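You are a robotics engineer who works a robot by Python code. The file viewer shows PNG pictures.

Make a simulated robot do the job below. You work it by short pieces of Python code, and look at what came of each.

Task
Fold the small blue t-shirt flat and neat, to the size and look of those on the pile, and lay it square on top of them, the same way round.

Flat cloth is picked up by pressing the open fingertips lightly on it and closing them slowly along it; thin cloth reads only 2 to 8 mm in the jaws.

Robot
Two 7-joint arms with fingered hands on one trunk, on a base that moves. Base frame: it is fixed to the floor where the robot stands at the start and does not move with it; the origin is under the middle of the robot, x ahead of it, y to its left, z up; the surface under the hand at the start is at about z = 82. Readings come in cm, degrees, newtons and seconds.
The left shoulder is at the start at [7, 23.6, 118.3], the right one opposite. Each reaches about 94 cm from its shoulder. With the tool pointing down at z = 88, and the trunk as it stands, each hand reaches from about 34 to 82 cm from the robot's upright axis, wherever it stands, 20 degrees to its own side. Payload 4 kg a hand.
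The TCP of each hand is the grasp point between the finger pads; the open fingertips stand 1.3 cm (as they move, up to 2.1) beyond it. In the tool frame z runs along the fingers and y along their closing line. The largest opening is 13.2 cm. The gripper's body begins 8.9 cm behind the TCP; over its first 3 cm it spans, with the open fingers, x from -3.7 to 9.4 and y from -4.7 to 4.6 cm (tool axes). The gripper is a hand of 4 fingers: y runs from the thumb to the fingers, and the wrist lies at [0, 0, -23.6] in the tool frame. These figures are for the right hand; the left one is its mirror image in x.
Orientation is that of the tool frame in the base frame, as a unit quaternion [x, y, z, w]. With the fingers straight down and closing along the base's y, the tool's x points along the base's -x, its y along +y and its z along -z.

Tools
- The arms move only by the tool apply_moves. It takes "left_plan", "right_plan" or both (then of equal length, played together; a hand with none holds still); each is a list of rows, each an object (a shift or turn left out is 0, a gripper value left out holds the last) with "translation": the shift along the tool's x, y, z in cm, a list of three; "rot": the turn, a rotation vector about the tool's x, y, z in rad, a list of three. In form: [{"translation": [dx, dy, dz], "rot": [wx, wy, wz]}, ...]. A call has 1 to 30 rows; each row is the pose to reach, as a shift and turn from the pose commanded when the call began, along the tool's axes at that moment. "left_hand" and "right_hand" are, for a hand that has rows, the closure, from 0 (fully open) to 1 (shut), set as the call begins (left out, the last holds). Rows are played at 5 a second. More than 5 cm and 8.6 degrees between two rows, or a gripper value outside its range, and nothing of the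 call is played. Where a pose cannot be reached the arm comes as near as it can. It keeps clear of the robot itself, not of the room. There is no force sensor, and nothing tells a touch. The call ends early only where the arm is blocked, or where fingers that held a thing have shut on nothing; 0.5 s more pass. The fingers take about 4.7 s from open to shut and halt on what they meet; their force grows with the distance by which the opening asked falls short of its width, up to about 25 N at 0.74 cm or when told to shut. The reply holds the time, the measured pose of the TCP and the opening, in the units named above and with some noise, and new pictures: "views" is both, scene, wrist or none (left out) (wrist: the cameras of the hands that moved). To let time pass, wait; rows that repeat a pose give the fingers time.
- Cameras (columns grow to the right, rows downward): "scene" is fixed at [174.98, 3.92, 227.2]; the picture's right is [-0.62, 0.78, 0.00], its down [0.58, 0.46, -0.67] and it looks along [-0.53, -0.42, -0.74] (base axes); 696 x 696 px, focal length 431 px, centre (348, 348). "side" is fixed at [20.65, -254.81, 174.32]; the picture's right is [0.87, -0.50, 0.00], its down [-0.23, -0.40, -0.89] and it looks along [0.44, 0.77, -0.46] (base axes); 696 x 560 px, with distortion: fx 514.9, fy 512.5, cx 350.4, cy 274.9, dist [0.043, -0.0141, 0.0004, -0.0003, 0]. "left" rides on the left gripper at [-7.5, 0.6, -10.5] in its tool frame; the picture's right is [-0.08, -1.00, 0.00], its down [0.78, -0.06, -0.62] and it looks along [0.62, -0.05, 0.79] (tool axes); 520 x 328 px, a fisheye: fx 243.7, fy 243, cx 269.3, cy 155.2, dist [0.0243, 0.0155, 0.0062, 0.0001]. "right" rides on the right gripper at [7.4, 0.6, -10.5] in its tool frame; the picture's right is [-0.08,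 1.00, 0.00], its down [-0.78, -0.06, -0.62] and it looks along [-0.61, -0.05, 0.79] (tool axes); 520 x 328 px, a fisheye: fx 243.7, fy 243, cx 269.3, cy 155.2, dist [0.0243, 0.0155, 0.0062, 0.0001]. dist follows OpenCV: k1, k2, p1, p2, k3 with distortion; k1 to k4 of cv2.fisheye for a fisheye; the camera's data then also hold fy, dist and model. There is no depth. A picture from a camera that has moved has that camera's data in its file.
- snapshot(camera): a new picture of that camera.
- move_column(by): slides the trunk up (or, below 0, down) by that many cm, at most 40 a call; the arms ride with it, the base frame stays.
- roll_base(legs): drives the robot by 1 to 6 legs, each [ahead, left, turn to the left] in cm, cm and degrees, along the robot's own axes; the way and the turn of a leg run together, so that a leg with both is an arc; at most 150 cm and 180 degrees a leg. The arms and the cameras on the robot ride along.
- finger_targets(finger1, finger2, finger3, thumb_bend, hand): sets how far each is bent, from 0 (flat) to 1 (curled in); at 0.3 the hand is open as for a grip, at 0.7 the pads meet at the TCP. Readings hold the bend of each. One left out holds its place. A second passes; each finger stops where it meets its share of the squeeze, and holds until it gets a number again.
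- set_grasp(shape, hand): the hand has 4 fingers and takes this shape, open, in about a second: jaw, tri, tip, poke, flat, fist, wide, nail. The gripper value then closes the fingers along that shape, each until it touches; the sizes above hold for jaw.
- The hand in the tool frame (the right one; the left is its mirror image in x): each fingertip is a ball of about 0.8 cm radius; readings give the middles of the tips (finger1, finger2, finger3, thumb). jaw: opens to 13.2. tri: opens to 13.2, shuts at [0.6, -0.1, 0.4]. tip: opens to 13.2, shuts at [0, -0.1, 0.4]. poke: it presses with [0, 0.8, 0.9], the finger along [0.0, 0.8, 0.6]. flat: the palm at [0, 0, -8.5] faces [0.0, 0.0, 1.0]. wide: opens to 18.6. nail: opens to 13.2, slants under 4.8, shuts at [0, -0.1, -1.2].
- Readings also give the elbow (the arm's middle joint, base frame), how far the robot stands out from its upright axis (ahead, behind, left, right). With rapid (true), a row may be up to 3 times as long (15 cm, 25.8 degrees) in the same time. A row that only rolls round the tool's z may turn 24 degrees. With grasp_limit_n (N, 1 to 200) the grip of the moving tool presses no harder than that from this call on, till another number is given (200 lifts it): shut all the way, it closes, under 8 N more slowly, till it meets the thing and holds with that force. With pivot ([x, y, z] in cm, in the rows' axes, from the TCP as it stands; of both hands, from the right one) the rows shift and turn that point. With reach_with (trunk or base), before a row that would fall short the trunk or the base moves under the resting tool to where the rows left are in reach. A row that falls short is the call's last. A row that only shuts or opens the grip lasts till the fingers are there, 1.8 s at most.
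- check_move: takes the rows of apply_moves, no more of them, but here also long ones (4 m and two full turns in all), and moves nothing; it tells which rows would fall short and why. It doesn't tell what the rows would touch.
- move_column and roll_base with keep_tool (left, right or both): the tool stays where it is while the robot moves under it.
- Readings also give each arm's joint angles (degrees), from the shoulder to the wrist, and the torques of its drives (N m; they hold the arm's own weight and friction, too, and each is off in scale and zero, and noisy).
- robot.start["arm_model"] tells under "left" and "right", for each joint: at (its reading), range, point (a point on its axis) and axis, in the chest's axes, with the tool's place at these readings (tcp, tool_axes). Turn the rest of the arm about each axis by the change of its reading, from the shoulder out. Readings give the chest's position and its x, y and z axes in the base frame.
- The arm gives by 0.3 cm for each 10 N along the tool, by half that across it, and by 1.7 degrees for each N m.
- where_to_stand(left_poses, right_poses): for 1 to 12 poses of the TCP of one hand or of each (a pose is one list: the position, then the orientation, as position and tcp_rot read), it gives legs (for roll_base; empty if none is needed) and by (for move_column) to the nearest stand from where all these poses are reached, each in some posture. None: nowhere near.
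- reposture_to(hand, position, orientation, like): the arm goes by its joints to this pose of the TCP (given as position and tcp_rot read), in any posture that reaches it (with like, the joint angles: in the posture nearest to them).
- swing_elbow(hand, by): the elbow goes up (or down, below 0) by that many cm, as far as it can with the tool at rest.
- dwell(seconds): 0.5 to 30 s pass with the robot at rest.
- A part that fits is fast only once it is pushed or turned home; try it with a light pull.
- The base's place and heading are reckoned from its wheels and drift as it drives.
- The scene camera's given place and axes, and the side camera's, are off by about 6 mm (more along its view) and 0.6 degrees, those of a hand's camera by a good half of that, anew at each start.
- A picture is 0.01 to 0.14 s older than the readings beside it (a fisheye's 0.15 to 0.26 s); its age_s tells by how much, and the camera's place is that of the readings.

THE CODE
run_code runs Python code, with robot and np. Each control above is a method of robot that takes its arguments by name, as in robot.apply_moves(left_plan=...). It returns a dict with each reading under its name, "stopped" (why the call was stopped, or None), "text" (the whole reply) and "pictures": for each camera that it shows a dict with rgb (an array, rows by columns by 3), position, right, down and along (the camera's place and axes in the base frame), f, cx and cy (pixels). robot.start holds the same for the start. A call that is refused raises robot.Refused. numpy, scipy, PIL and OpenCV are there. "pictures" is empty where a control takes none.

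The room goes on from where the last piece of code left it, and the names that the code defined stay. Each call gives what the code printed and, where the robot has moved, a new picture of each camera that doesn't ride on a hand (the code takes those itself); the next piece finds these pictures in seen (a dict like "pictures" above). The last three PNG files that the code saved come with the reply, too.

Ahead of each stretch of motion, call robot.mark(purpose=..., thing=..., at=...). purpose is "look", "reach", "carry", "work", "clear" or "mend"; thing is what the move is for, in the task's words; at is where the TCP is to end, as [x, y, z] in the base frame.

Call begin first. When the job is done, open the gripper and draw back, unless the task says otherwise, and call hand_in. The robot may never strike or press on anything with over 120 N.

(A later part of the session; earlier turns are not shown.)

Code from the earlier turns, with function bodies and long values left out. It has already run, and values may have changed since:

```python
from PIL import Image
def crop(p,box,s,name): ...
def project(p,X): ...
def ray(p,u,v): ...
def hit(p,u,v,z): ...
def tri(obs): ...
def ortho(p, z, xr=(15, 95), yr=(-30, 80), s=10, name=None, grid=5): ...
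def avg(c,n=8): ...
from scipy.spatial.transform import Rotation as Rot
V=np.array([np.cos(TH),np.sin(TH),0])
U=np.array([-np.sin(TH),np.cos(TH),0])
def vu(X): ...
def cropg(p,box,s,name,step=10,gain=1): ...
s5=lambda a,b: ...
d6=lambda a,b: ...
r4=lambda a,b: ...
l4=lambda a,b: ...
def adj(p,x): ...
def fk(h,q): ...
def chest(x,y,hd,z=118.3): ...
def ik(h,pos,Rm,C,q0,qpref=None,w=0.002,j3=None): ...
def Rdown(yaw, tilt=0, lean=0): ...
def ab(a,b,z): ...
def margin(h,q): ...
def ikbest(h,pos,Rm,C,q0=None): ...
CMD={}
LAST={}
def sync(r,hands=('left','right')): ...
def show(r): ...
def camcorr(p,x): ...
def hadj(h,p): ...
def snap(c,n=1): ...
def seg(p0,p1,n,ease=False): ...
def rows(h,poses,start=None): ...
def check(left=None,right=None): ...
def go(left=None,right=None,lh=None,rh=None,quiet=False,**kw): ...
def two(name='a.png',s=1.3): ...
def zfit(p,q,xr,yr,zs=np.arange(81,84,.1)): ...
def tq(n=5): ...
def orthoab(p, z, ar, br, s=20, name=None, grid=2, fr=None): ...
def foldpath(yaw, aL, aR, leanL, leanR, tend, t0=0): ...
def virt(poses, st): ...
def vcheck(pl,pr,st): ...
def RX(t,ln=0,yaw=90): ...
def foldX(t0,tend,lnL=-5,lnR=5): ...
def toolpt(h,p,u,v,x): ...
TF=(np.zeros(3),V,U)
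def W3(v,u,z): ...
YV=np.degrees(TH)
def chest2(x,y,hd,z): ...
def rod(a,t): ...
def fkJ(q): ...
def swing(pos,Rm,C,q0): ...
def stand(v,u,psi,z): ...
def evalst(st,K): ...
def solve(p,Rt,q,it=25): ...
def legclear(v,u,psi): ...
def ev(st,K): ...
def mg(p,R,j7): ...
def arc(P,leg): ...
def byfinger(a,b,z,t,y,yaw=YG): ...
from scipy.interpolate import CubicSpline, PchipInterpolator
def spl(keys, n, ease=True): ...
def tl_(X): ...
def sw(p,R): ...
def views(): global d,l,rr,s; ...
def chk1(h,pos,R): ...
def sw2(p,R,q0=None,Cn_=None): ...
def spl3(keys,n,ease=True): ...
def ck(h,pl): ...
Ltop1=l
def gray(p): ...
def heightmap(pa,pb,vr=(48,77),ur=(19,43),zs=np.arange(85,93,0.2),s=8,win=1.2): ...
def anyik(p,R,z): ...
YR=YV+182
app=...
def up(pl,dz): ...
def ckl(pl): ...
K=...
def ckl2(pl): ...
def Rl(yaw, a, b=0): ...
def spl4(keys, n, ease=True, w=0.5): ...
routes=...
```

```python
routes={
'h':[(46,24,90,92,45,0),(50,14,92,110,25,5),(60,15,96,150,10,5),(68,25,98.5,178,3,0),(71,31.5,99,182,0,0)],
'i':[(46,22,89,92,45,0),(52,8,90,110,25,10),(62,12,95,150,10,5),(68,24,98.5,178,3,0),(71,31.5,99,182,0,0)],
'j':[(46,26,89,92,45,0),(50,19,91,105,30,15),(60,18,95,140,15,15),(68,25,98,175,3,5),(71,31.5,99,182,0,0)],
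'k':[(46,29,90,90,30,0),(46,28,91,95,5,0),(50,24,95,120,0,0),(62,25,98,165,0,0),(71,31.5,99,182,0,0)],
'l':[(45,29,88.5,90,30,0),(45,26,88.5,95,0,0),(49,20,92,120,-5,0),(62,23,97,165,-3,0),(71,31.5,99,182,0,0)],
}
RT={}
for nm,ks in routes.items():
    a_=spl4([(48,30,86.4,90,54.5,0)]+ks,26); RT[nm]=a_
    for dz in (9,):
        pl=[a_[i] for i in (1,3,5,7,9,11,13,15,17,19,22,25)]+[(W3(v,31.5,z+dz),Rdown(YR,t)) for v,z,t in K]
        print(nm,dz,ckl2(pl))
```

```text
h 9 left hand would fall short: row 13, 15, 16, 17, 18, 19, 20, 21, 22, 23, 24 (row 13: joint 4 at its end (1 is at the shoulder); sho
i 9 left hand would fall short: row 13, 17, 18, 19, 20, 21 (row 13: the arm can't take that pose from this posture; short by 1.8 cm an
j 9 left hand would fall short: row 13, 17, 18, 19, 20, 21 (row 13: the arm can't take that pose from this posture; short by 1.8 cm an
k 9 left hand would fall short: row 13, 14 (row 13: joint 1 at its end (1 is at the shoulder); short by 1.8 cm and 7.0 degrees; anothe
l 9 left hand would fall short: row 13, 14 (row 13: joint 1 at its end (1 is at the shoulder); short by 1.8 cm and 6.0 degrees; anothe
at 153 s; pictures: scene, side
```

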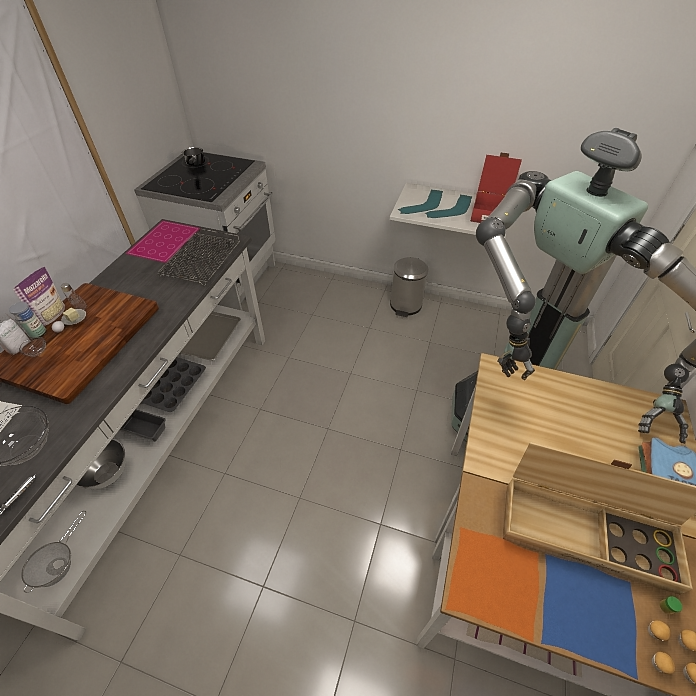

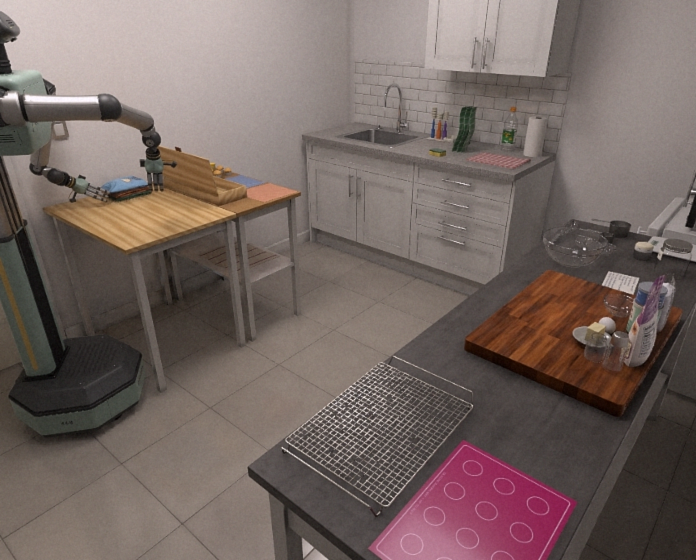

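```python
routes={
'a':[(46.5,30,92,92,38,0),(52,30,99,112,12,0),(62,31,101,155,2,0),(71,31.5,99,182,0,0)],
'e':[(47,30,92,92,50,0),(52,30,96.5,110,42,0),(62,30.5,97.5,150,26,0),(69,31.3,98.5,178,8,0),(71,31.5,99,182,0,0)],
'j':[(46,26,89,92,45,0),(50,19,91,105,30,15),(60,18,95,140,15,15),(68,25,98,175,3,5),(71,31.5,99,182,0,0)],
}
for t0 in (2,5):
  K=[(71.7,87.7,t0),(70,95,0),(64,104,-5),(57,109,-12),(40,107.5,-12),(28,106,0),(19,104,8),(18,89,20),(30,87.5,25),(46,88,25),(52,91.5,18),(62,91,8),(71.5,89,0),(73.5,89,-3)]
  for nm,ks in routes.items():
    a_=spl4([(48,30,86.4,90,54.5,0)]+ks,26); RT[nm]=a_
    for dz in (8,11):
        pl=[a_[i] for i in (1,3,5,7,9,11,13,15,17,19,22,25)]+[(W3(v,31.5,z+dz),Rdown(YR,t)) for v,z,t in K]
        print(t0,nm,dz,ckl2(pl))
```

```text
2 a 8 OK
2 a 11 left hand would fall short: row 17, 18, 19, 20, 21 (row 17: joint 2, 5 at its end (1 is at the shoulder); short by 6.1 cm and 0.0 
2 e 8 left hand would fall short: row 13 (row 13: joint 1 at its end (1 is at the shoulder); short by 1.8 cm and 1.0 degrees; another po
2 e 11 left hand would fall short: row 17, 18, 19, 20, 21 (row 17: joint 2, 5 at its end (1 is at the shoulder); short by 6.1 cm and 0.0 
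2 j 8 OK
2 j 11 left hand would fall short: row 17, 18, 19, 20, 21 (row 17: joint 2, 5 at its end (1 is at the shoulder); short by 6.1 cm and 0.0 
5 a 8 left hand would fall short: row 13 (row 13: joint 1 at its end (1 is at the shoulder); short by 2.1 cm and 3.0 degrees; another po
5 a 11 left hand would fall short: row 14, 15, 16, 17, 18, 19, 20, 21, 22, 23, 24 (row 14: joint 5 at its end (1 is at the shoulder); sho
5 e 8 left hand would fall short: row 13 (row 13: joint 1 at its end (1 is at the shoulder); short by 2.1 cm and 3.0 degrees; another po
5 e 11 left hand would fall short: row 17, 18, 19, 20, 21 (row 17: joint 2, 5 at its end (1 is at the shoulder); short by 6.1 cm and 0.0 
5 j 8 left hand would fall short: row 17, 18, 19, 20, 21 (row 17: joint 2, 5 at its end (1 is at the shoulder); short by 6.1 cm and 0.0 
5 j 11 left hand would fall short: row 13, 17, 18, 19, 20, 21 (row 13: the arm can't take that pose from this posture; short by 0.6 cm an
at 153 s; pictures: scene, side
```

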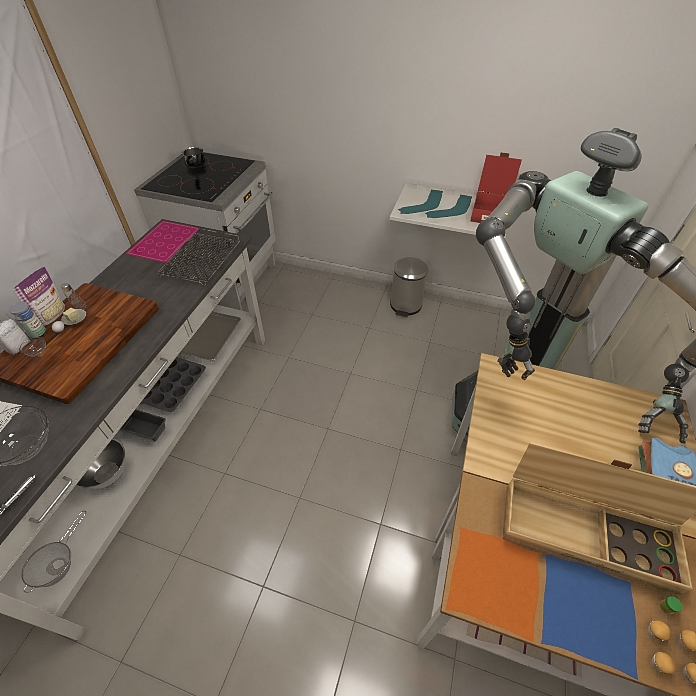

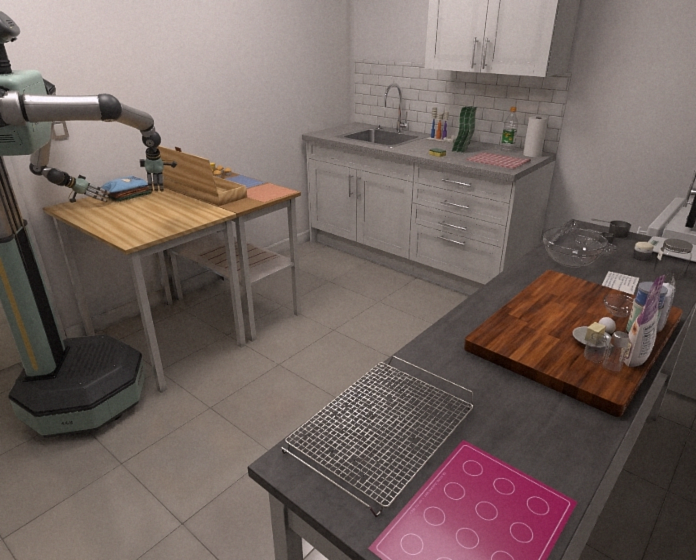

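```python
a_=spl4([(48,30,86.4,90,54.5,0),(45.5,26,89.5,92,45,0),(49.5,18.5,92,105,30,15),(60,18,95.5,140,15,15),(68,25,98,175,4,5),(71,31.5,98.5,182,1,0)],28)
K=[(71.7,87.7+8,2),(70,95+8,0),(64,104,-5),(57,109,-12),(40,107.5,-12),(28,106,0),(19,104,8),(18,89,20),(30,87.5,25),(46,88,25),(52,91.5,18),(62,91,8),(71.5,89.3,-2),(73.5,89,-7)]
pl=[a_[i] for i in (1,3,5,7,9,11,13,15,17,19,21,24,27)]+[(W3(v,31.5,z),Rdown(YR,t)) for v,z,t in K]
print(ckl(pl)); print(ck('left',a_))
st=[np.linalg.norm(b[0]-a[0]) for a,b in zip(a_,a_[1:])]; an=[np.degrees(Rot.from_matrix(a[1].T@b[1]).magnitude()) for a,b in zip(a_,a_[1:])]; print(max(st),max(an))
if ck('left',a_)=='OK' and max(an)<8.5:
    robot.mark(purpose='mend',thing='small blue t-shirt',at=list(W3(71.7,31.5,87.7)))
    r=go(left=a_,lh=0.68,quiet=True); print(r['left_opening'],vu(np.array(r['left_elbow'])),r['left_joint angles'],r['chest position'])
    views()
```

```text
OK
OK
1.9065361436779866 6.047119569176409
left err [0.11 0.03 0.15] [-0.12 -0.17 -0.  ]
4.19 [ 44.13  22.96 138.  ] [17.2, 80.5, -32.0, 39.5, -72.4, 5.6, 83.6] [5.74, -14.5, 144.21]
at 159 s; pictures: scene, side, a.png, b.png, c.png
```

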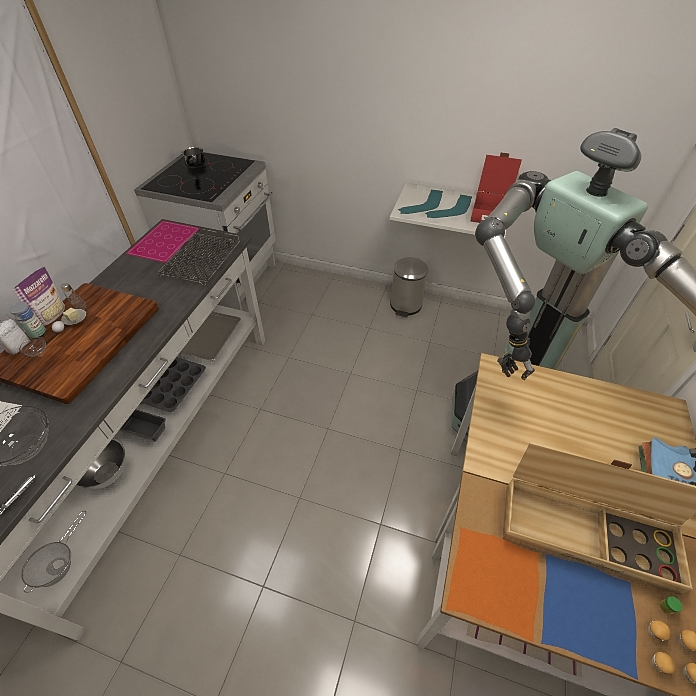

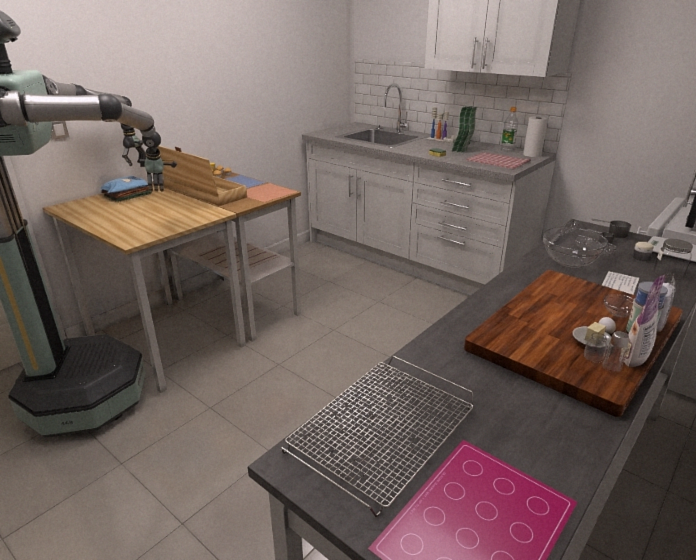

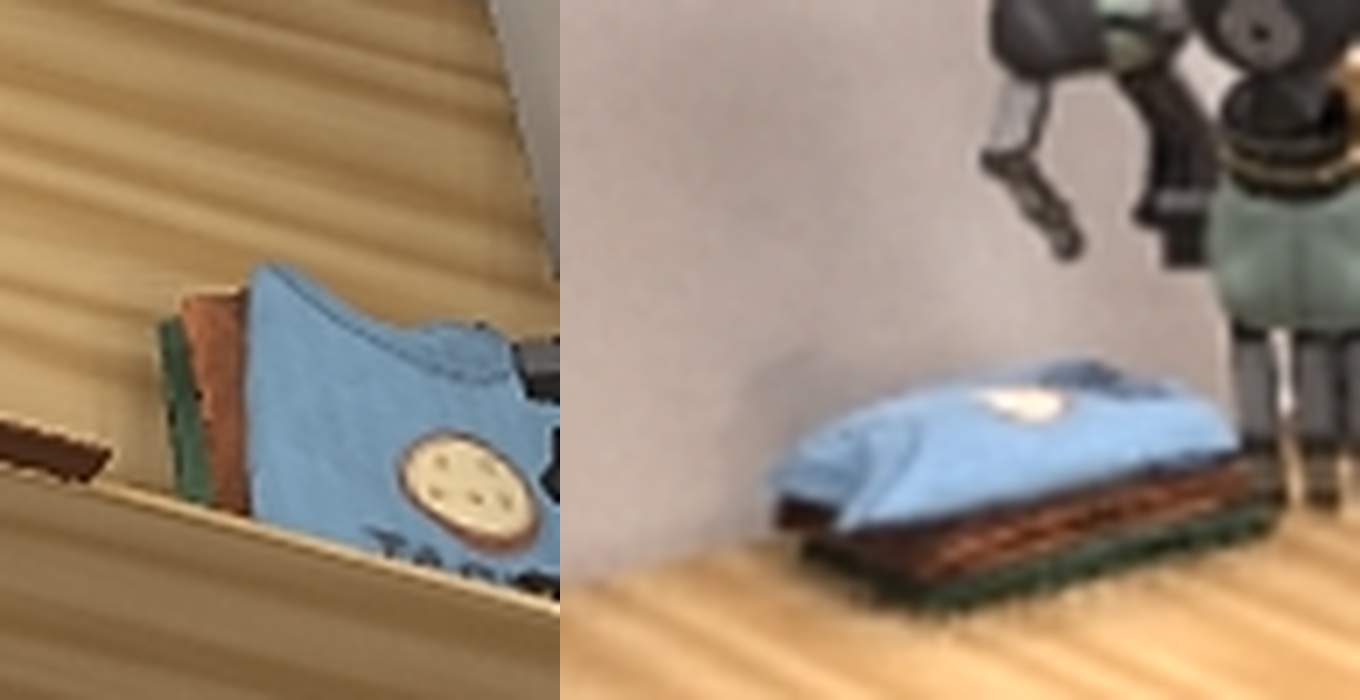

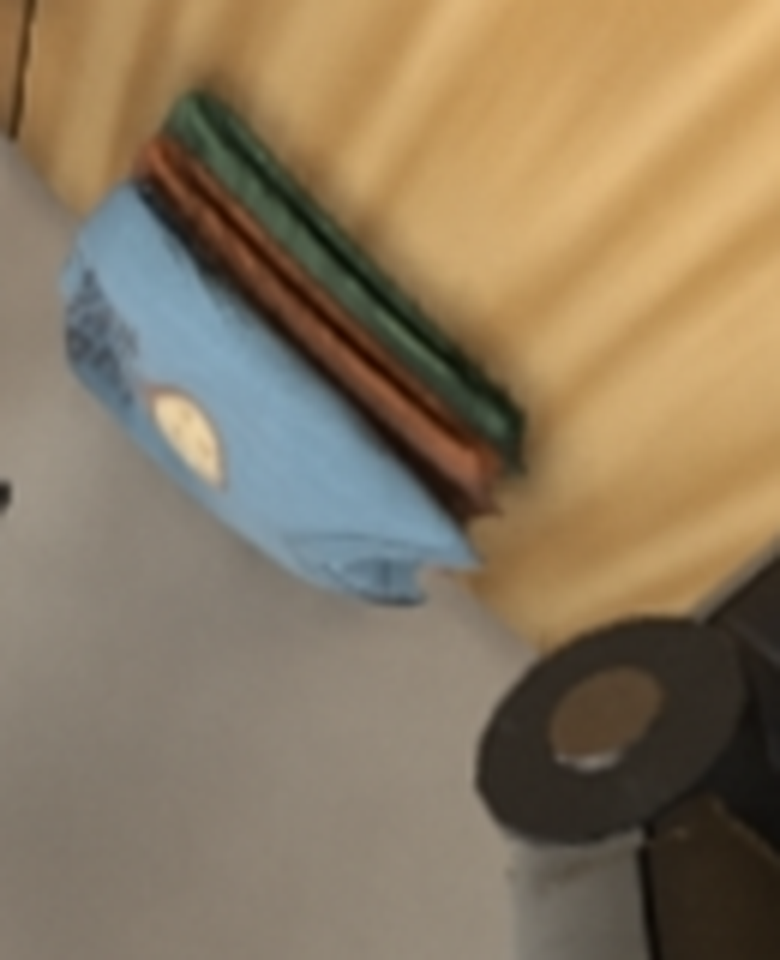

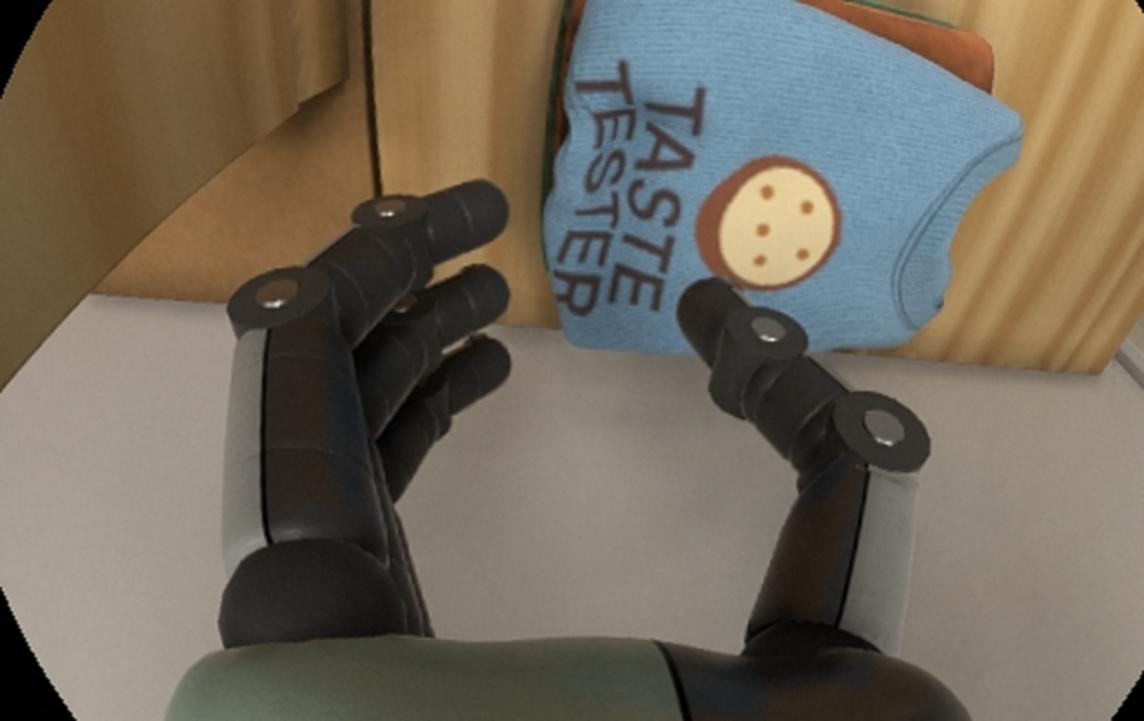

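```python
Lfar=snap('left',4)
im1=orthoab(Lfar,88,(48,78),(18,44),28,fr=TF); im2=orthoab(Lfar,85,(48,78),(18,44),28,fr=TF)
Image.fromarray(np.hstack([im1,im2])).save('a.png'); print(vu(Lfar['position']))
H,Q=heightmap(Lfar,Ltop1,win=0.9)
print('   u',*[f'{u:5d}' for u in range(40,21,-2)])
for v in list(range(75,66,-1))+list(range(66,50,-2)): print(f'{v:4d}',*[ (f'{H[int((77-v)*8),int((43-u)*8)]:5.1f}' if Q[int((77-v)*8),int((43-u)*8)]>0.5 else '    .') for u in range(40,21,-2)])
```

```text
[ 71.86  24.18 109.15]
   u    40    38    36    34    32    30    28    26    24    22
  75     .     .     .     .     .     .     .     .     .     .
  74  91.4     .  91.4     .     .     .     .     .     .     .
  73  91.4     .     .     .     .     .     .     .     .     .
  72     .     .  88.8  88.6     .     .     .     .     .     .
  71     .  89.2  88.6  88.4     .     .  89.2     .     .     .
  70     .  89.2  88.6  88.4     .     .  89.4  89.4  89.2     .
  69     .  89.0  88.8     .     .     .  89.8  89.4  89.2     .
  68     .     .  89.0     .  89.8  89.6  89.8     .  89.0     .
  67     .     .     .  89.8  89.8  89.8  90.0     .  89.0     .
  66     .     .     .  90.0  89.8  89.6  89.6     .     .     .
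  64     .     .     .  90.0  90.0  89.6  89.4     .     .     .
  62     .     .     .  90.2  90.6  90.4     .     .     .     .
  60     .     .  86.4     .  90.6  90.4     .     .     .     .
  58     .     .     .     .     .  90.2     .  87.6     .  85.8
  56     .     .     .     .     .     .     .  87.6  87.4  86.2
  54     .     .     .     .     .     .     .  92.6  92.6     .
  52     .     .     .     .     .     .     .     .     .  89.6
at 159 s; pictures: a.png
```

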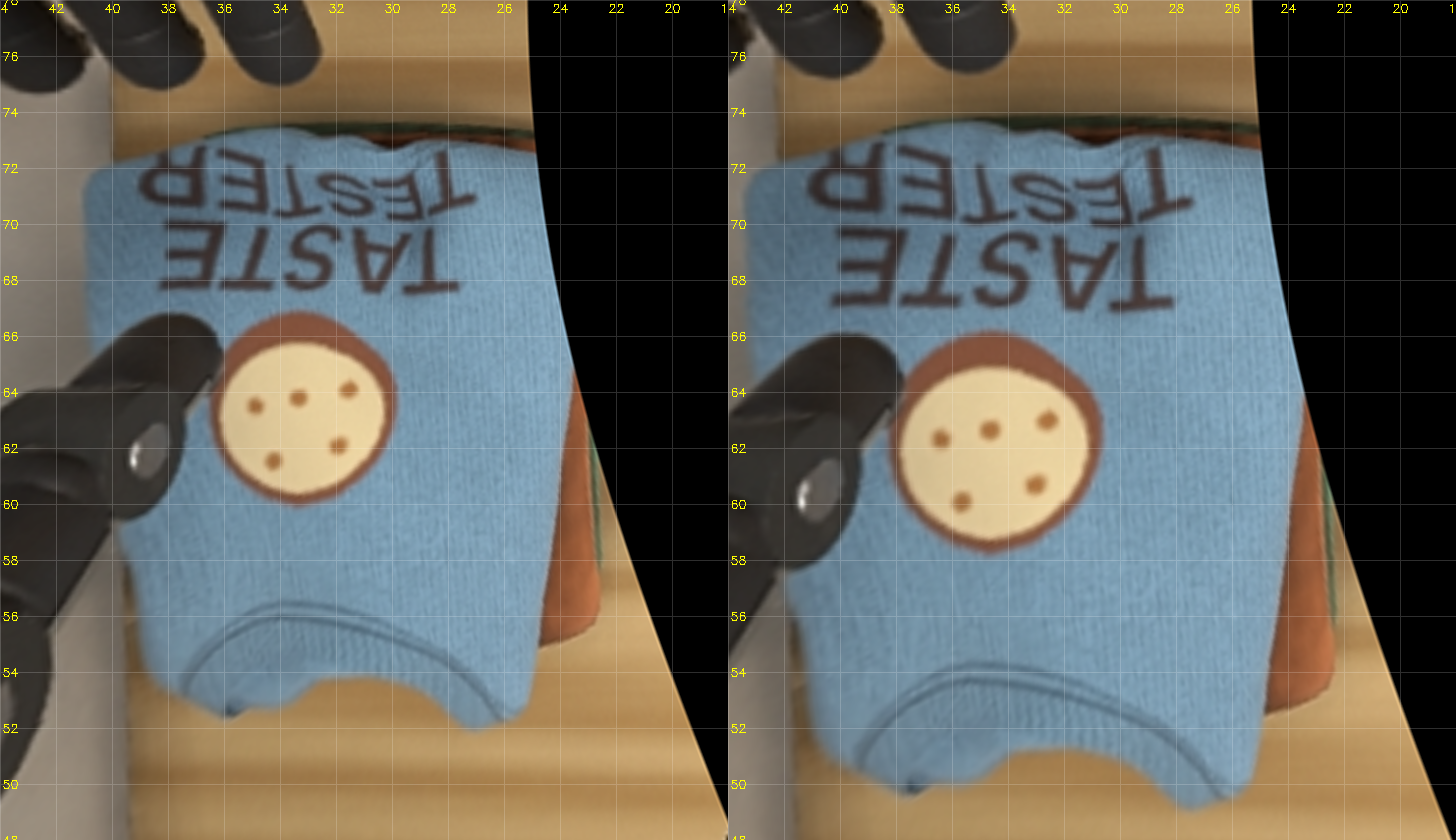

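```python
for t in (0,2,4):
    for dz in (7.5,9):
        print(t,dz,ckl2([(W3(71.5,32,89.5+dz),Rdown(YR,t/2)),(W3(71.6,32,87.4+dz),Rdown(YR,t))]))
```

```text
0 7.5 OK
0 9 OK
2 7.5 OK
2 9 OK
4 7.5 OK
4 9 OK
at 159 s; pictures: scene, side
```

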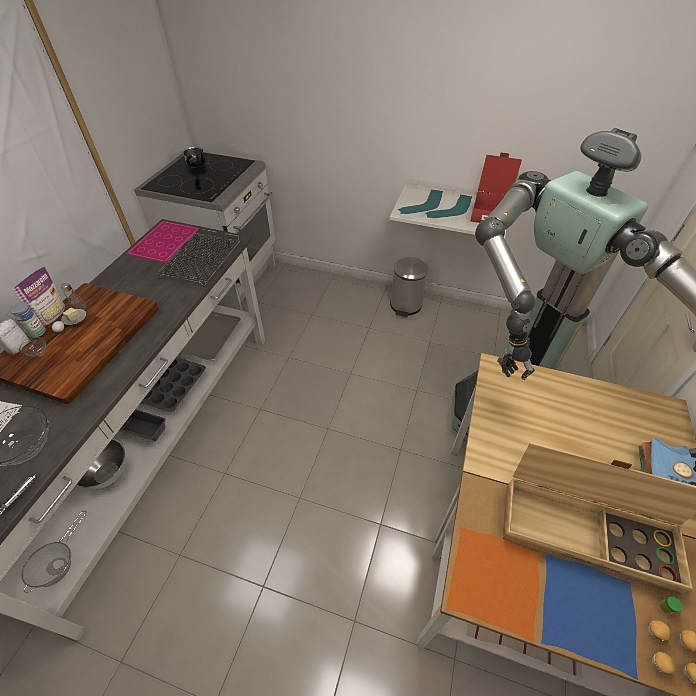

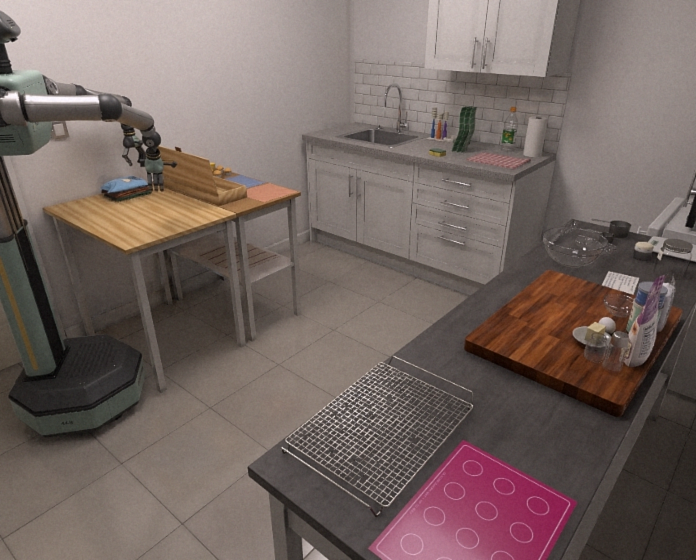

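```python
def col(by):
    z0=LAST['chest position'][2]
    r=robot.move_column(by=by); LAST.update(r)
    if r['stopped']: print('STOPPED',r['text'])
    for h in ('left','right'):
        CMD[h]=(CMD[h][0]+[0,0,by],CMD[h][1]); print(h,'after column err',np.array(r[h+'_position'])-CMD[h][0])
    print('chest',z0,r['chest position']); return r
robot.mark(purpose='mend',thing='small blue t-shirt',at=list(W3(71.6,32,87.6)))
r=col(-7)
pl=[(W3(71.5,31.9,90.2),Rdown(YR,1)),(W3(71.6,32,88.7),Rdown(YR,3)),(W3(71.6,32,87.6),Rdown(YR,4))]
if ck('left',pl)=='OK':
    r=go(left=pl,quiet=True); print(r['left_opening'],r['left_joint angles'],r['chest position'])
    l=snap('left',2); crop(l,(100,0,460,300),3,'a.png'); rr=snap('right',3); crop(rr,(30,70,160,230),6,'b.png')
    d=snap('side',6); cropg(d,(95,150,165,205),14,'c.png',gain=1.3)
```

```text
left after column err [0.05 0.17 0.2 ]
right after column err [ 0.01 -0.01  0.12]
chest 144.21 [5.71, -14.48, 137.27]
left err [-0.1   0.08  0.34] [-0.15  0.43 -0.16]
4.21 [20.6, 58.1, 50.7, 18.9, -54.8, -76.2, 22.6] [5.7, -14.56, 137.26]
at 164 s; pictures: scene, side, a.png, b.png, c.png
```

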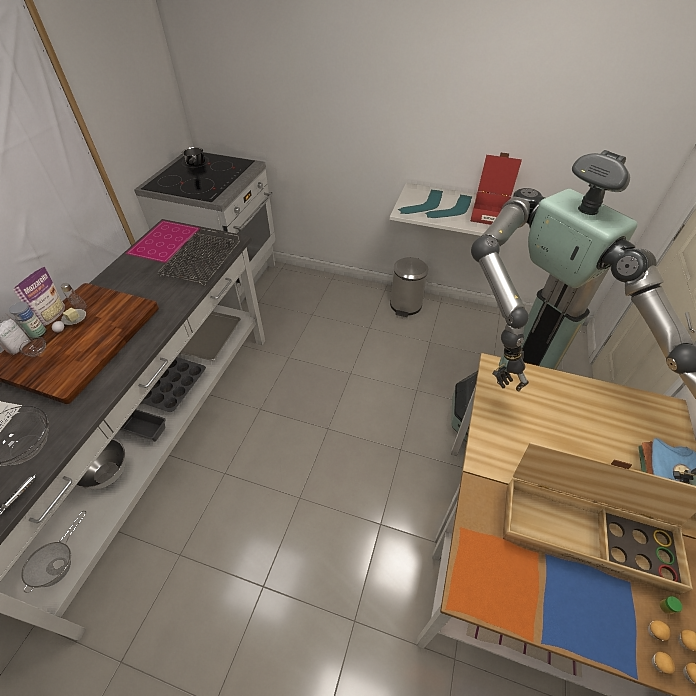

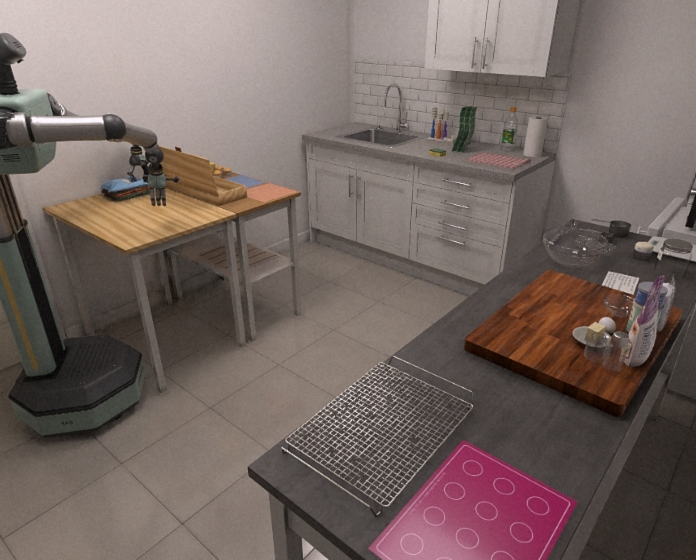

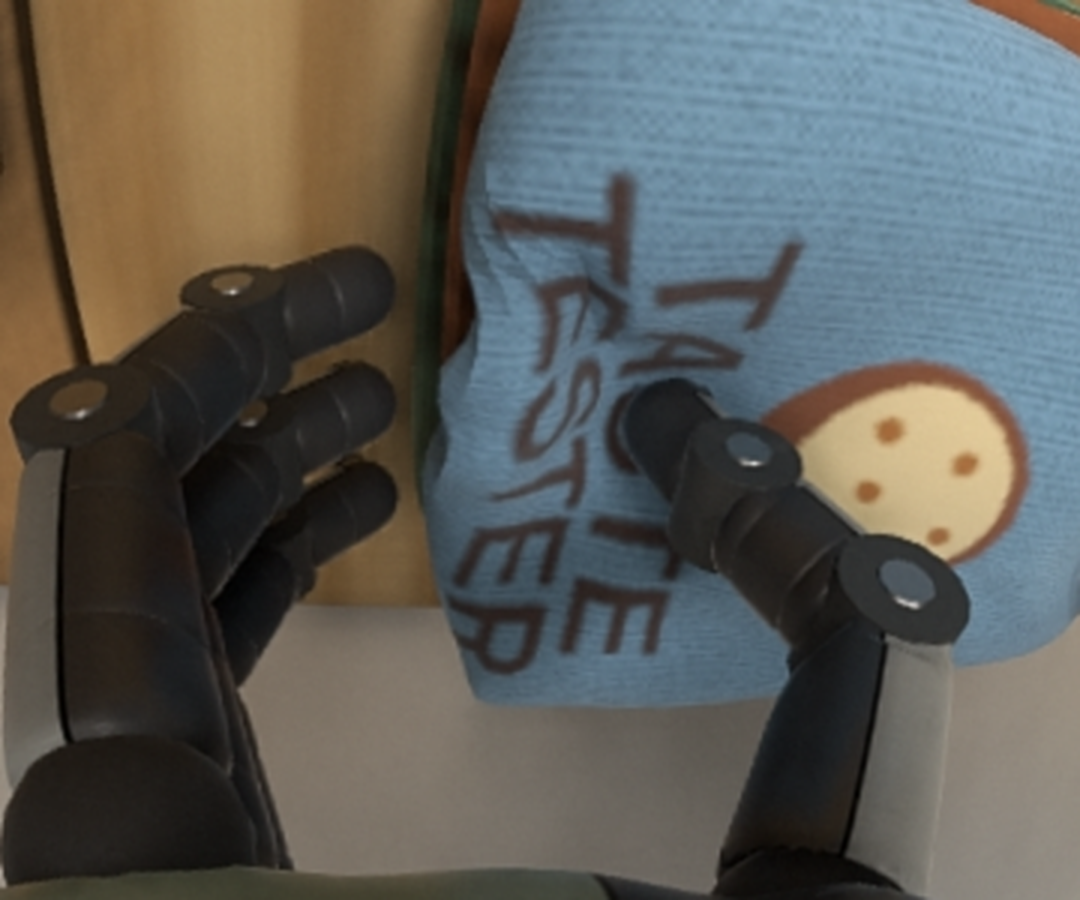

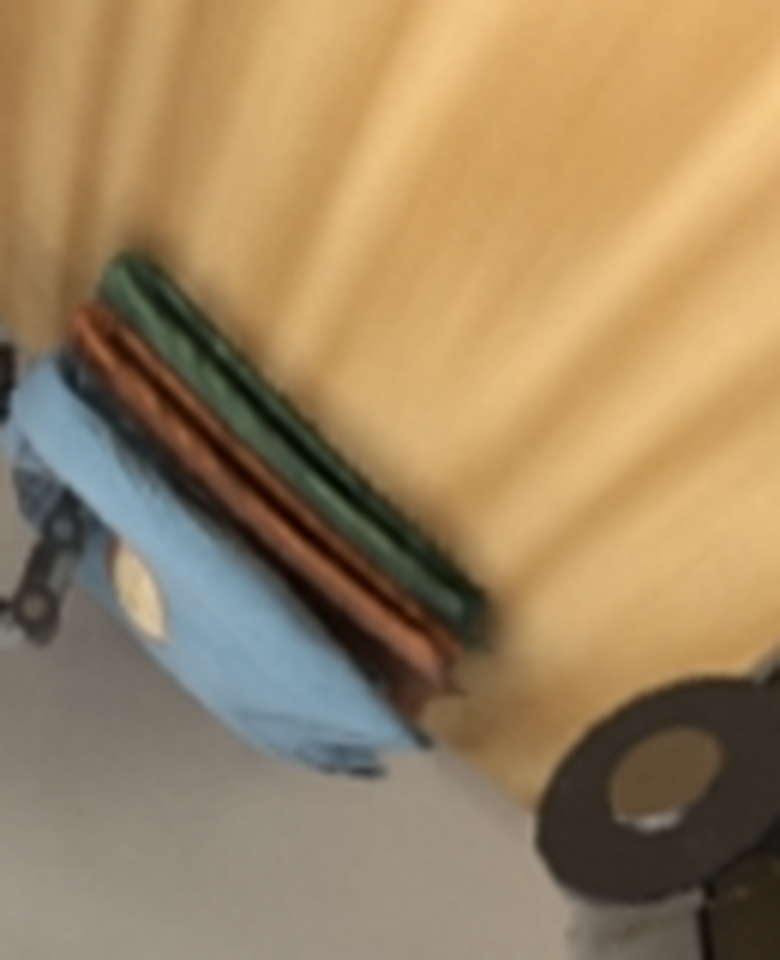

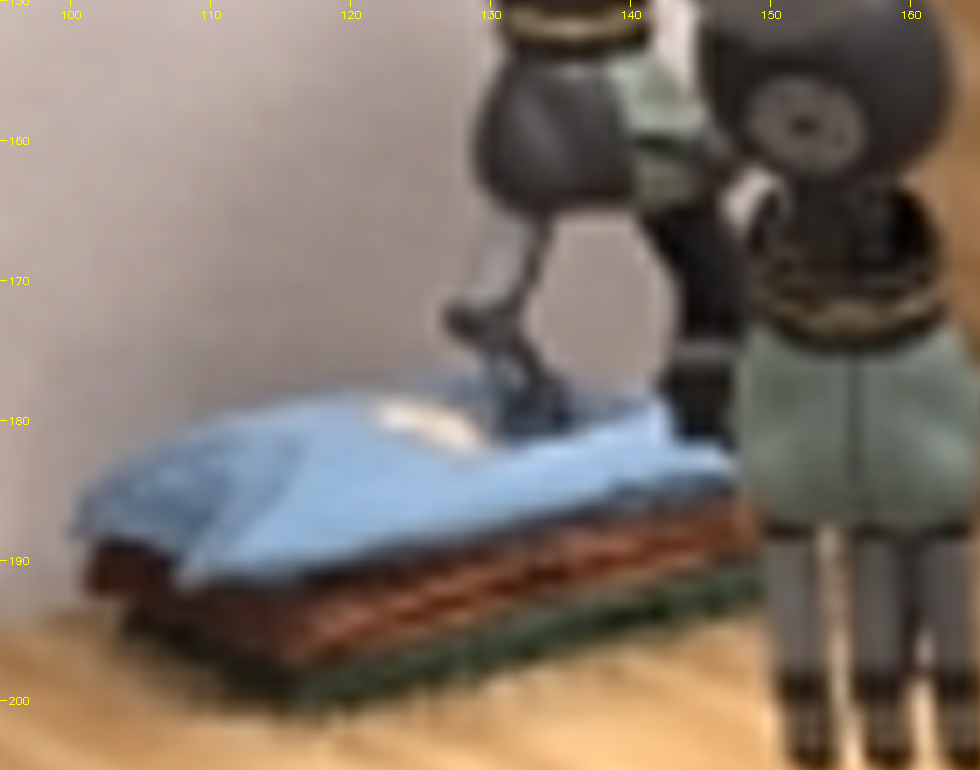

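```python
print(vu(np.array(r['left_elbow'])))
pl=[(W3(71.6-0.7*i/4,32,87.6-0.3*i/4),Rdown(YR,4)) for i in range(1,5)]
r=go(left=pl,lh=0.83,quiet=True); print(r['left_opening'],r['left_joint angles'],vu(np.array(r['left_elbow'])),r['left_fingertips'])
l=snap('left',2); crop(l,(140,20,420,280),3.6,'a.png')
```

```text
[ 44.42  18.74 122.69]
left err [-0.1   0.09  0.53] [-0.08  0.52 -0.17]
2.78 [19.0, 57.8, 51.4, 20.0, -57.7, -76.0, 25.3] [ 44.06  18.97 122.38] [[-2.36, 1.9, 0.53], [0.05, 1.82, 0.49], [2.33, 1.91, 0.48], [-0.06, -2.37, 0.28]]
at 166 s; pictures: scene, side, a.png
```

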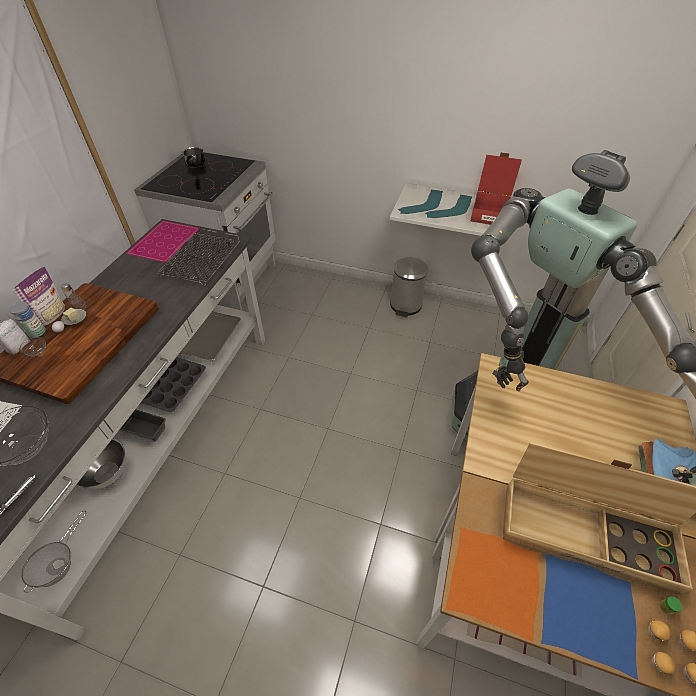

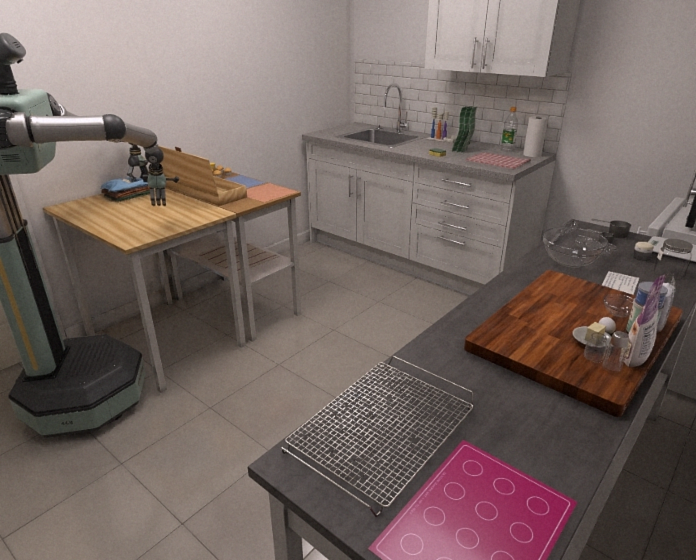

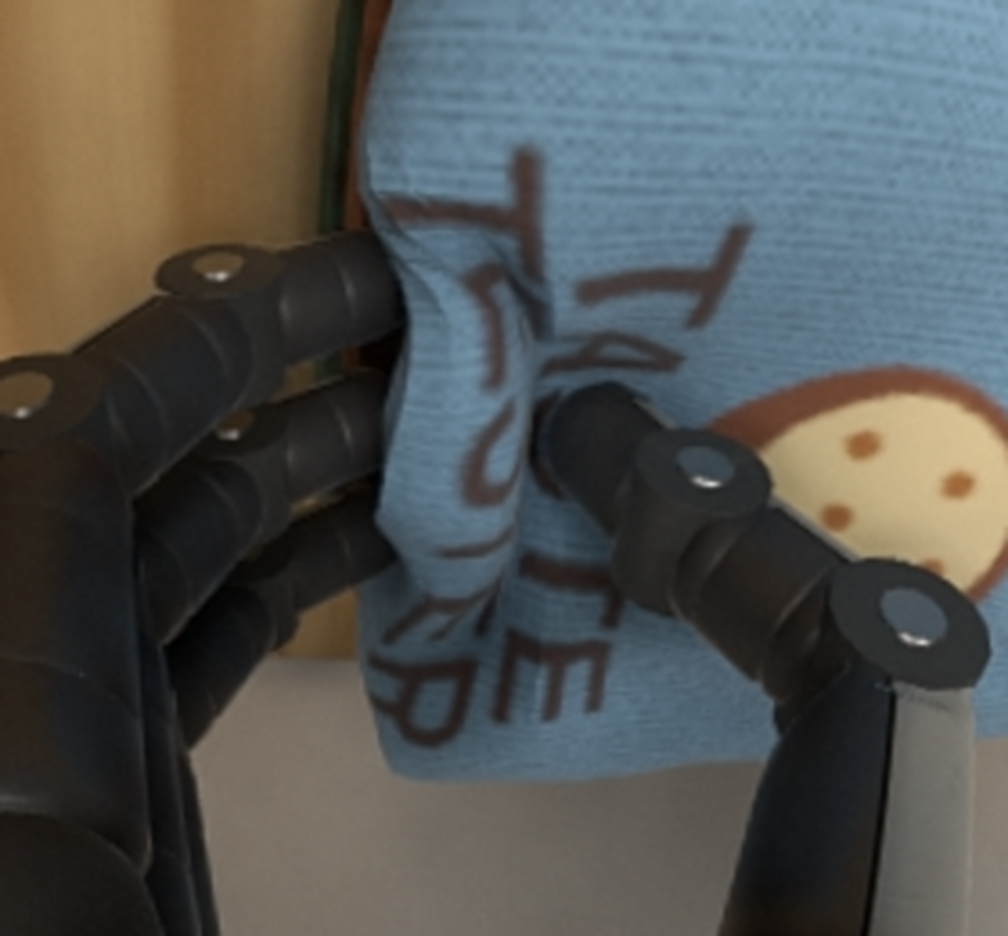

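```python
pl=[(W3(70.9-0.9*i/5,32,87.3+0.35*min(1,i/2)),Rdown(YR,4)) for i in range(1,6)]
pl+=[pl[-1]]*2
r=go(left=pl,lh=1.0,quiet=True,grasp_limit_n=7); print(r['left_opening'],r['left_joint angles'],vu(np.array(r['left_elbow'])),r['left_fingertips'])
l=snap('left',2); crop(l,(140,20,420,280),3.6,'a.png')
K=[(69,90,3),(68,94,0),(64,100,-4),(60,104,-8),(54,108.5,-12),(40,107.5,-12),(28,106,0),(19,104,8),(18,89,20),(30,87.5,25),(46,88,25),(52,91.5,18),(62,91,8),(70,89.3,0),(72,89,-5)]
print(ckl([(W3(v,31.5,z),Rdown(YR,t)) for v,z,t in K]))
```

```text
left err [-0.06  0.13  0.29] [-0.02  0.2  -0.1 ]
1.29 [15.7, 57.1, 53.9, 23.3, -64.9, -75.9, 31.9] [ 43.27  19.34 121.69] [[-2.33, 1.12, 0.47], [0.0, 1.18, 0.39], [2.37, 1.11, 0.39], [0.02, -1.33, 0.28]]
left hand would fall short: row 3, 4, 5, 6, 7, 8, 9, 10, 11, 12, 13 (row 3: joint 6 at its end (1 is at the shoulder); short by 0.4 cm and 0.0 degrees; another posture of the arm reaches the last pose; with reach_with the robot looks for a place from which the rows are in reach) left fingertips at the last pose, as now bent (base frame): [[59.0, 52.2, 88.8], [58.2, 54.4, 88.9], [57.3, 56.5, 88.9], [55.9, 53.4, 88.8]]
at 168 s; pictures: scene, side, a.png
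```

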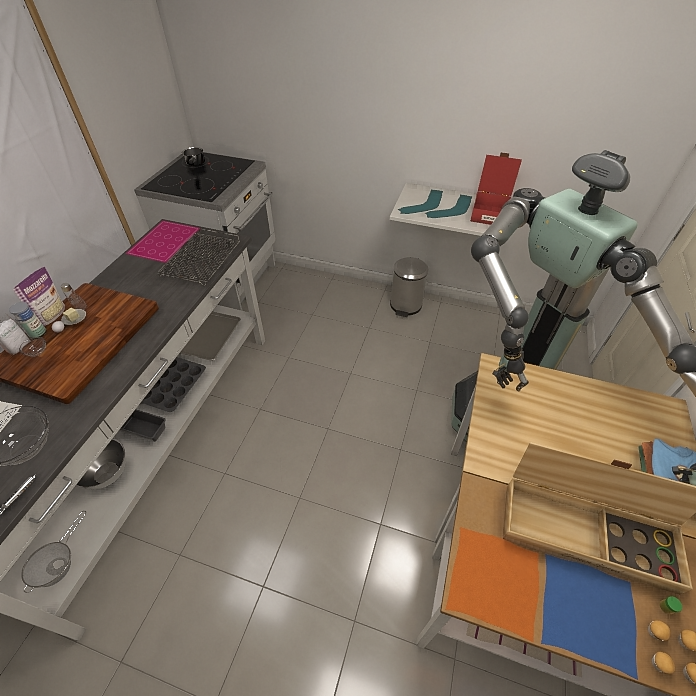

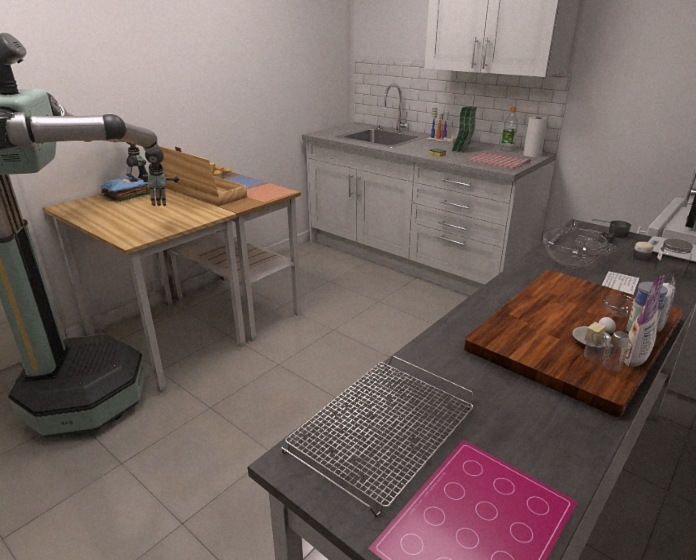

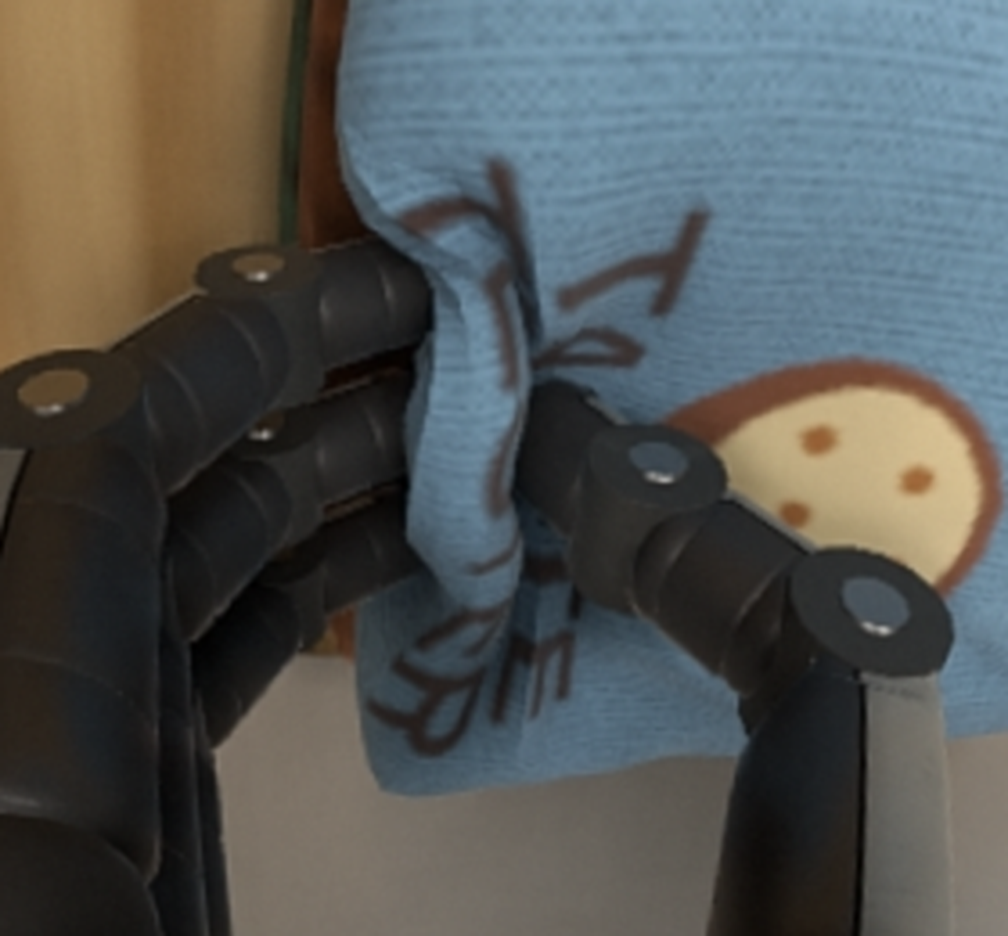

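```python
r=robot.swing_elbow(hand='left',by=6); LAST.update(r); print(r['stopped'],r['left_joint angles'],vu(np.array(r['left_elbow'])),np.array(r['left_position'])-CMD['left'][0],r['left_opening'])
print(ckl([(W3(v,31.5,z),Rdown(YR,t)) for v,z,t in K]))
```

```text
None [31.4, 65.8, 18.2, 4.5, -66.7, -53.0, 36.9] [ 46.72  18.63 127.4 ] [0.02 0.14 0.3 ] 0.94
left hand would fall short: row 3, 4, 5, 6, 7, 8, 9, 10, 11, 12 (row 3: joint 1, 5 at its end (1 is at the shoulder); short by 0.7 cm and 0.0 degrees; another posture of the arm reaches the last pose; with reach_with the robot looks for a place from which the rows are in reach) left fingertips at the last pose, as now bent (base frame): [[58.8, 52.1, 88.8], [58.1, 54.3, 88.8], [57.1, 56.4, 88.8], [56.0, 53.5, 88.9]]
at 169 s; pictures: scene, side
```

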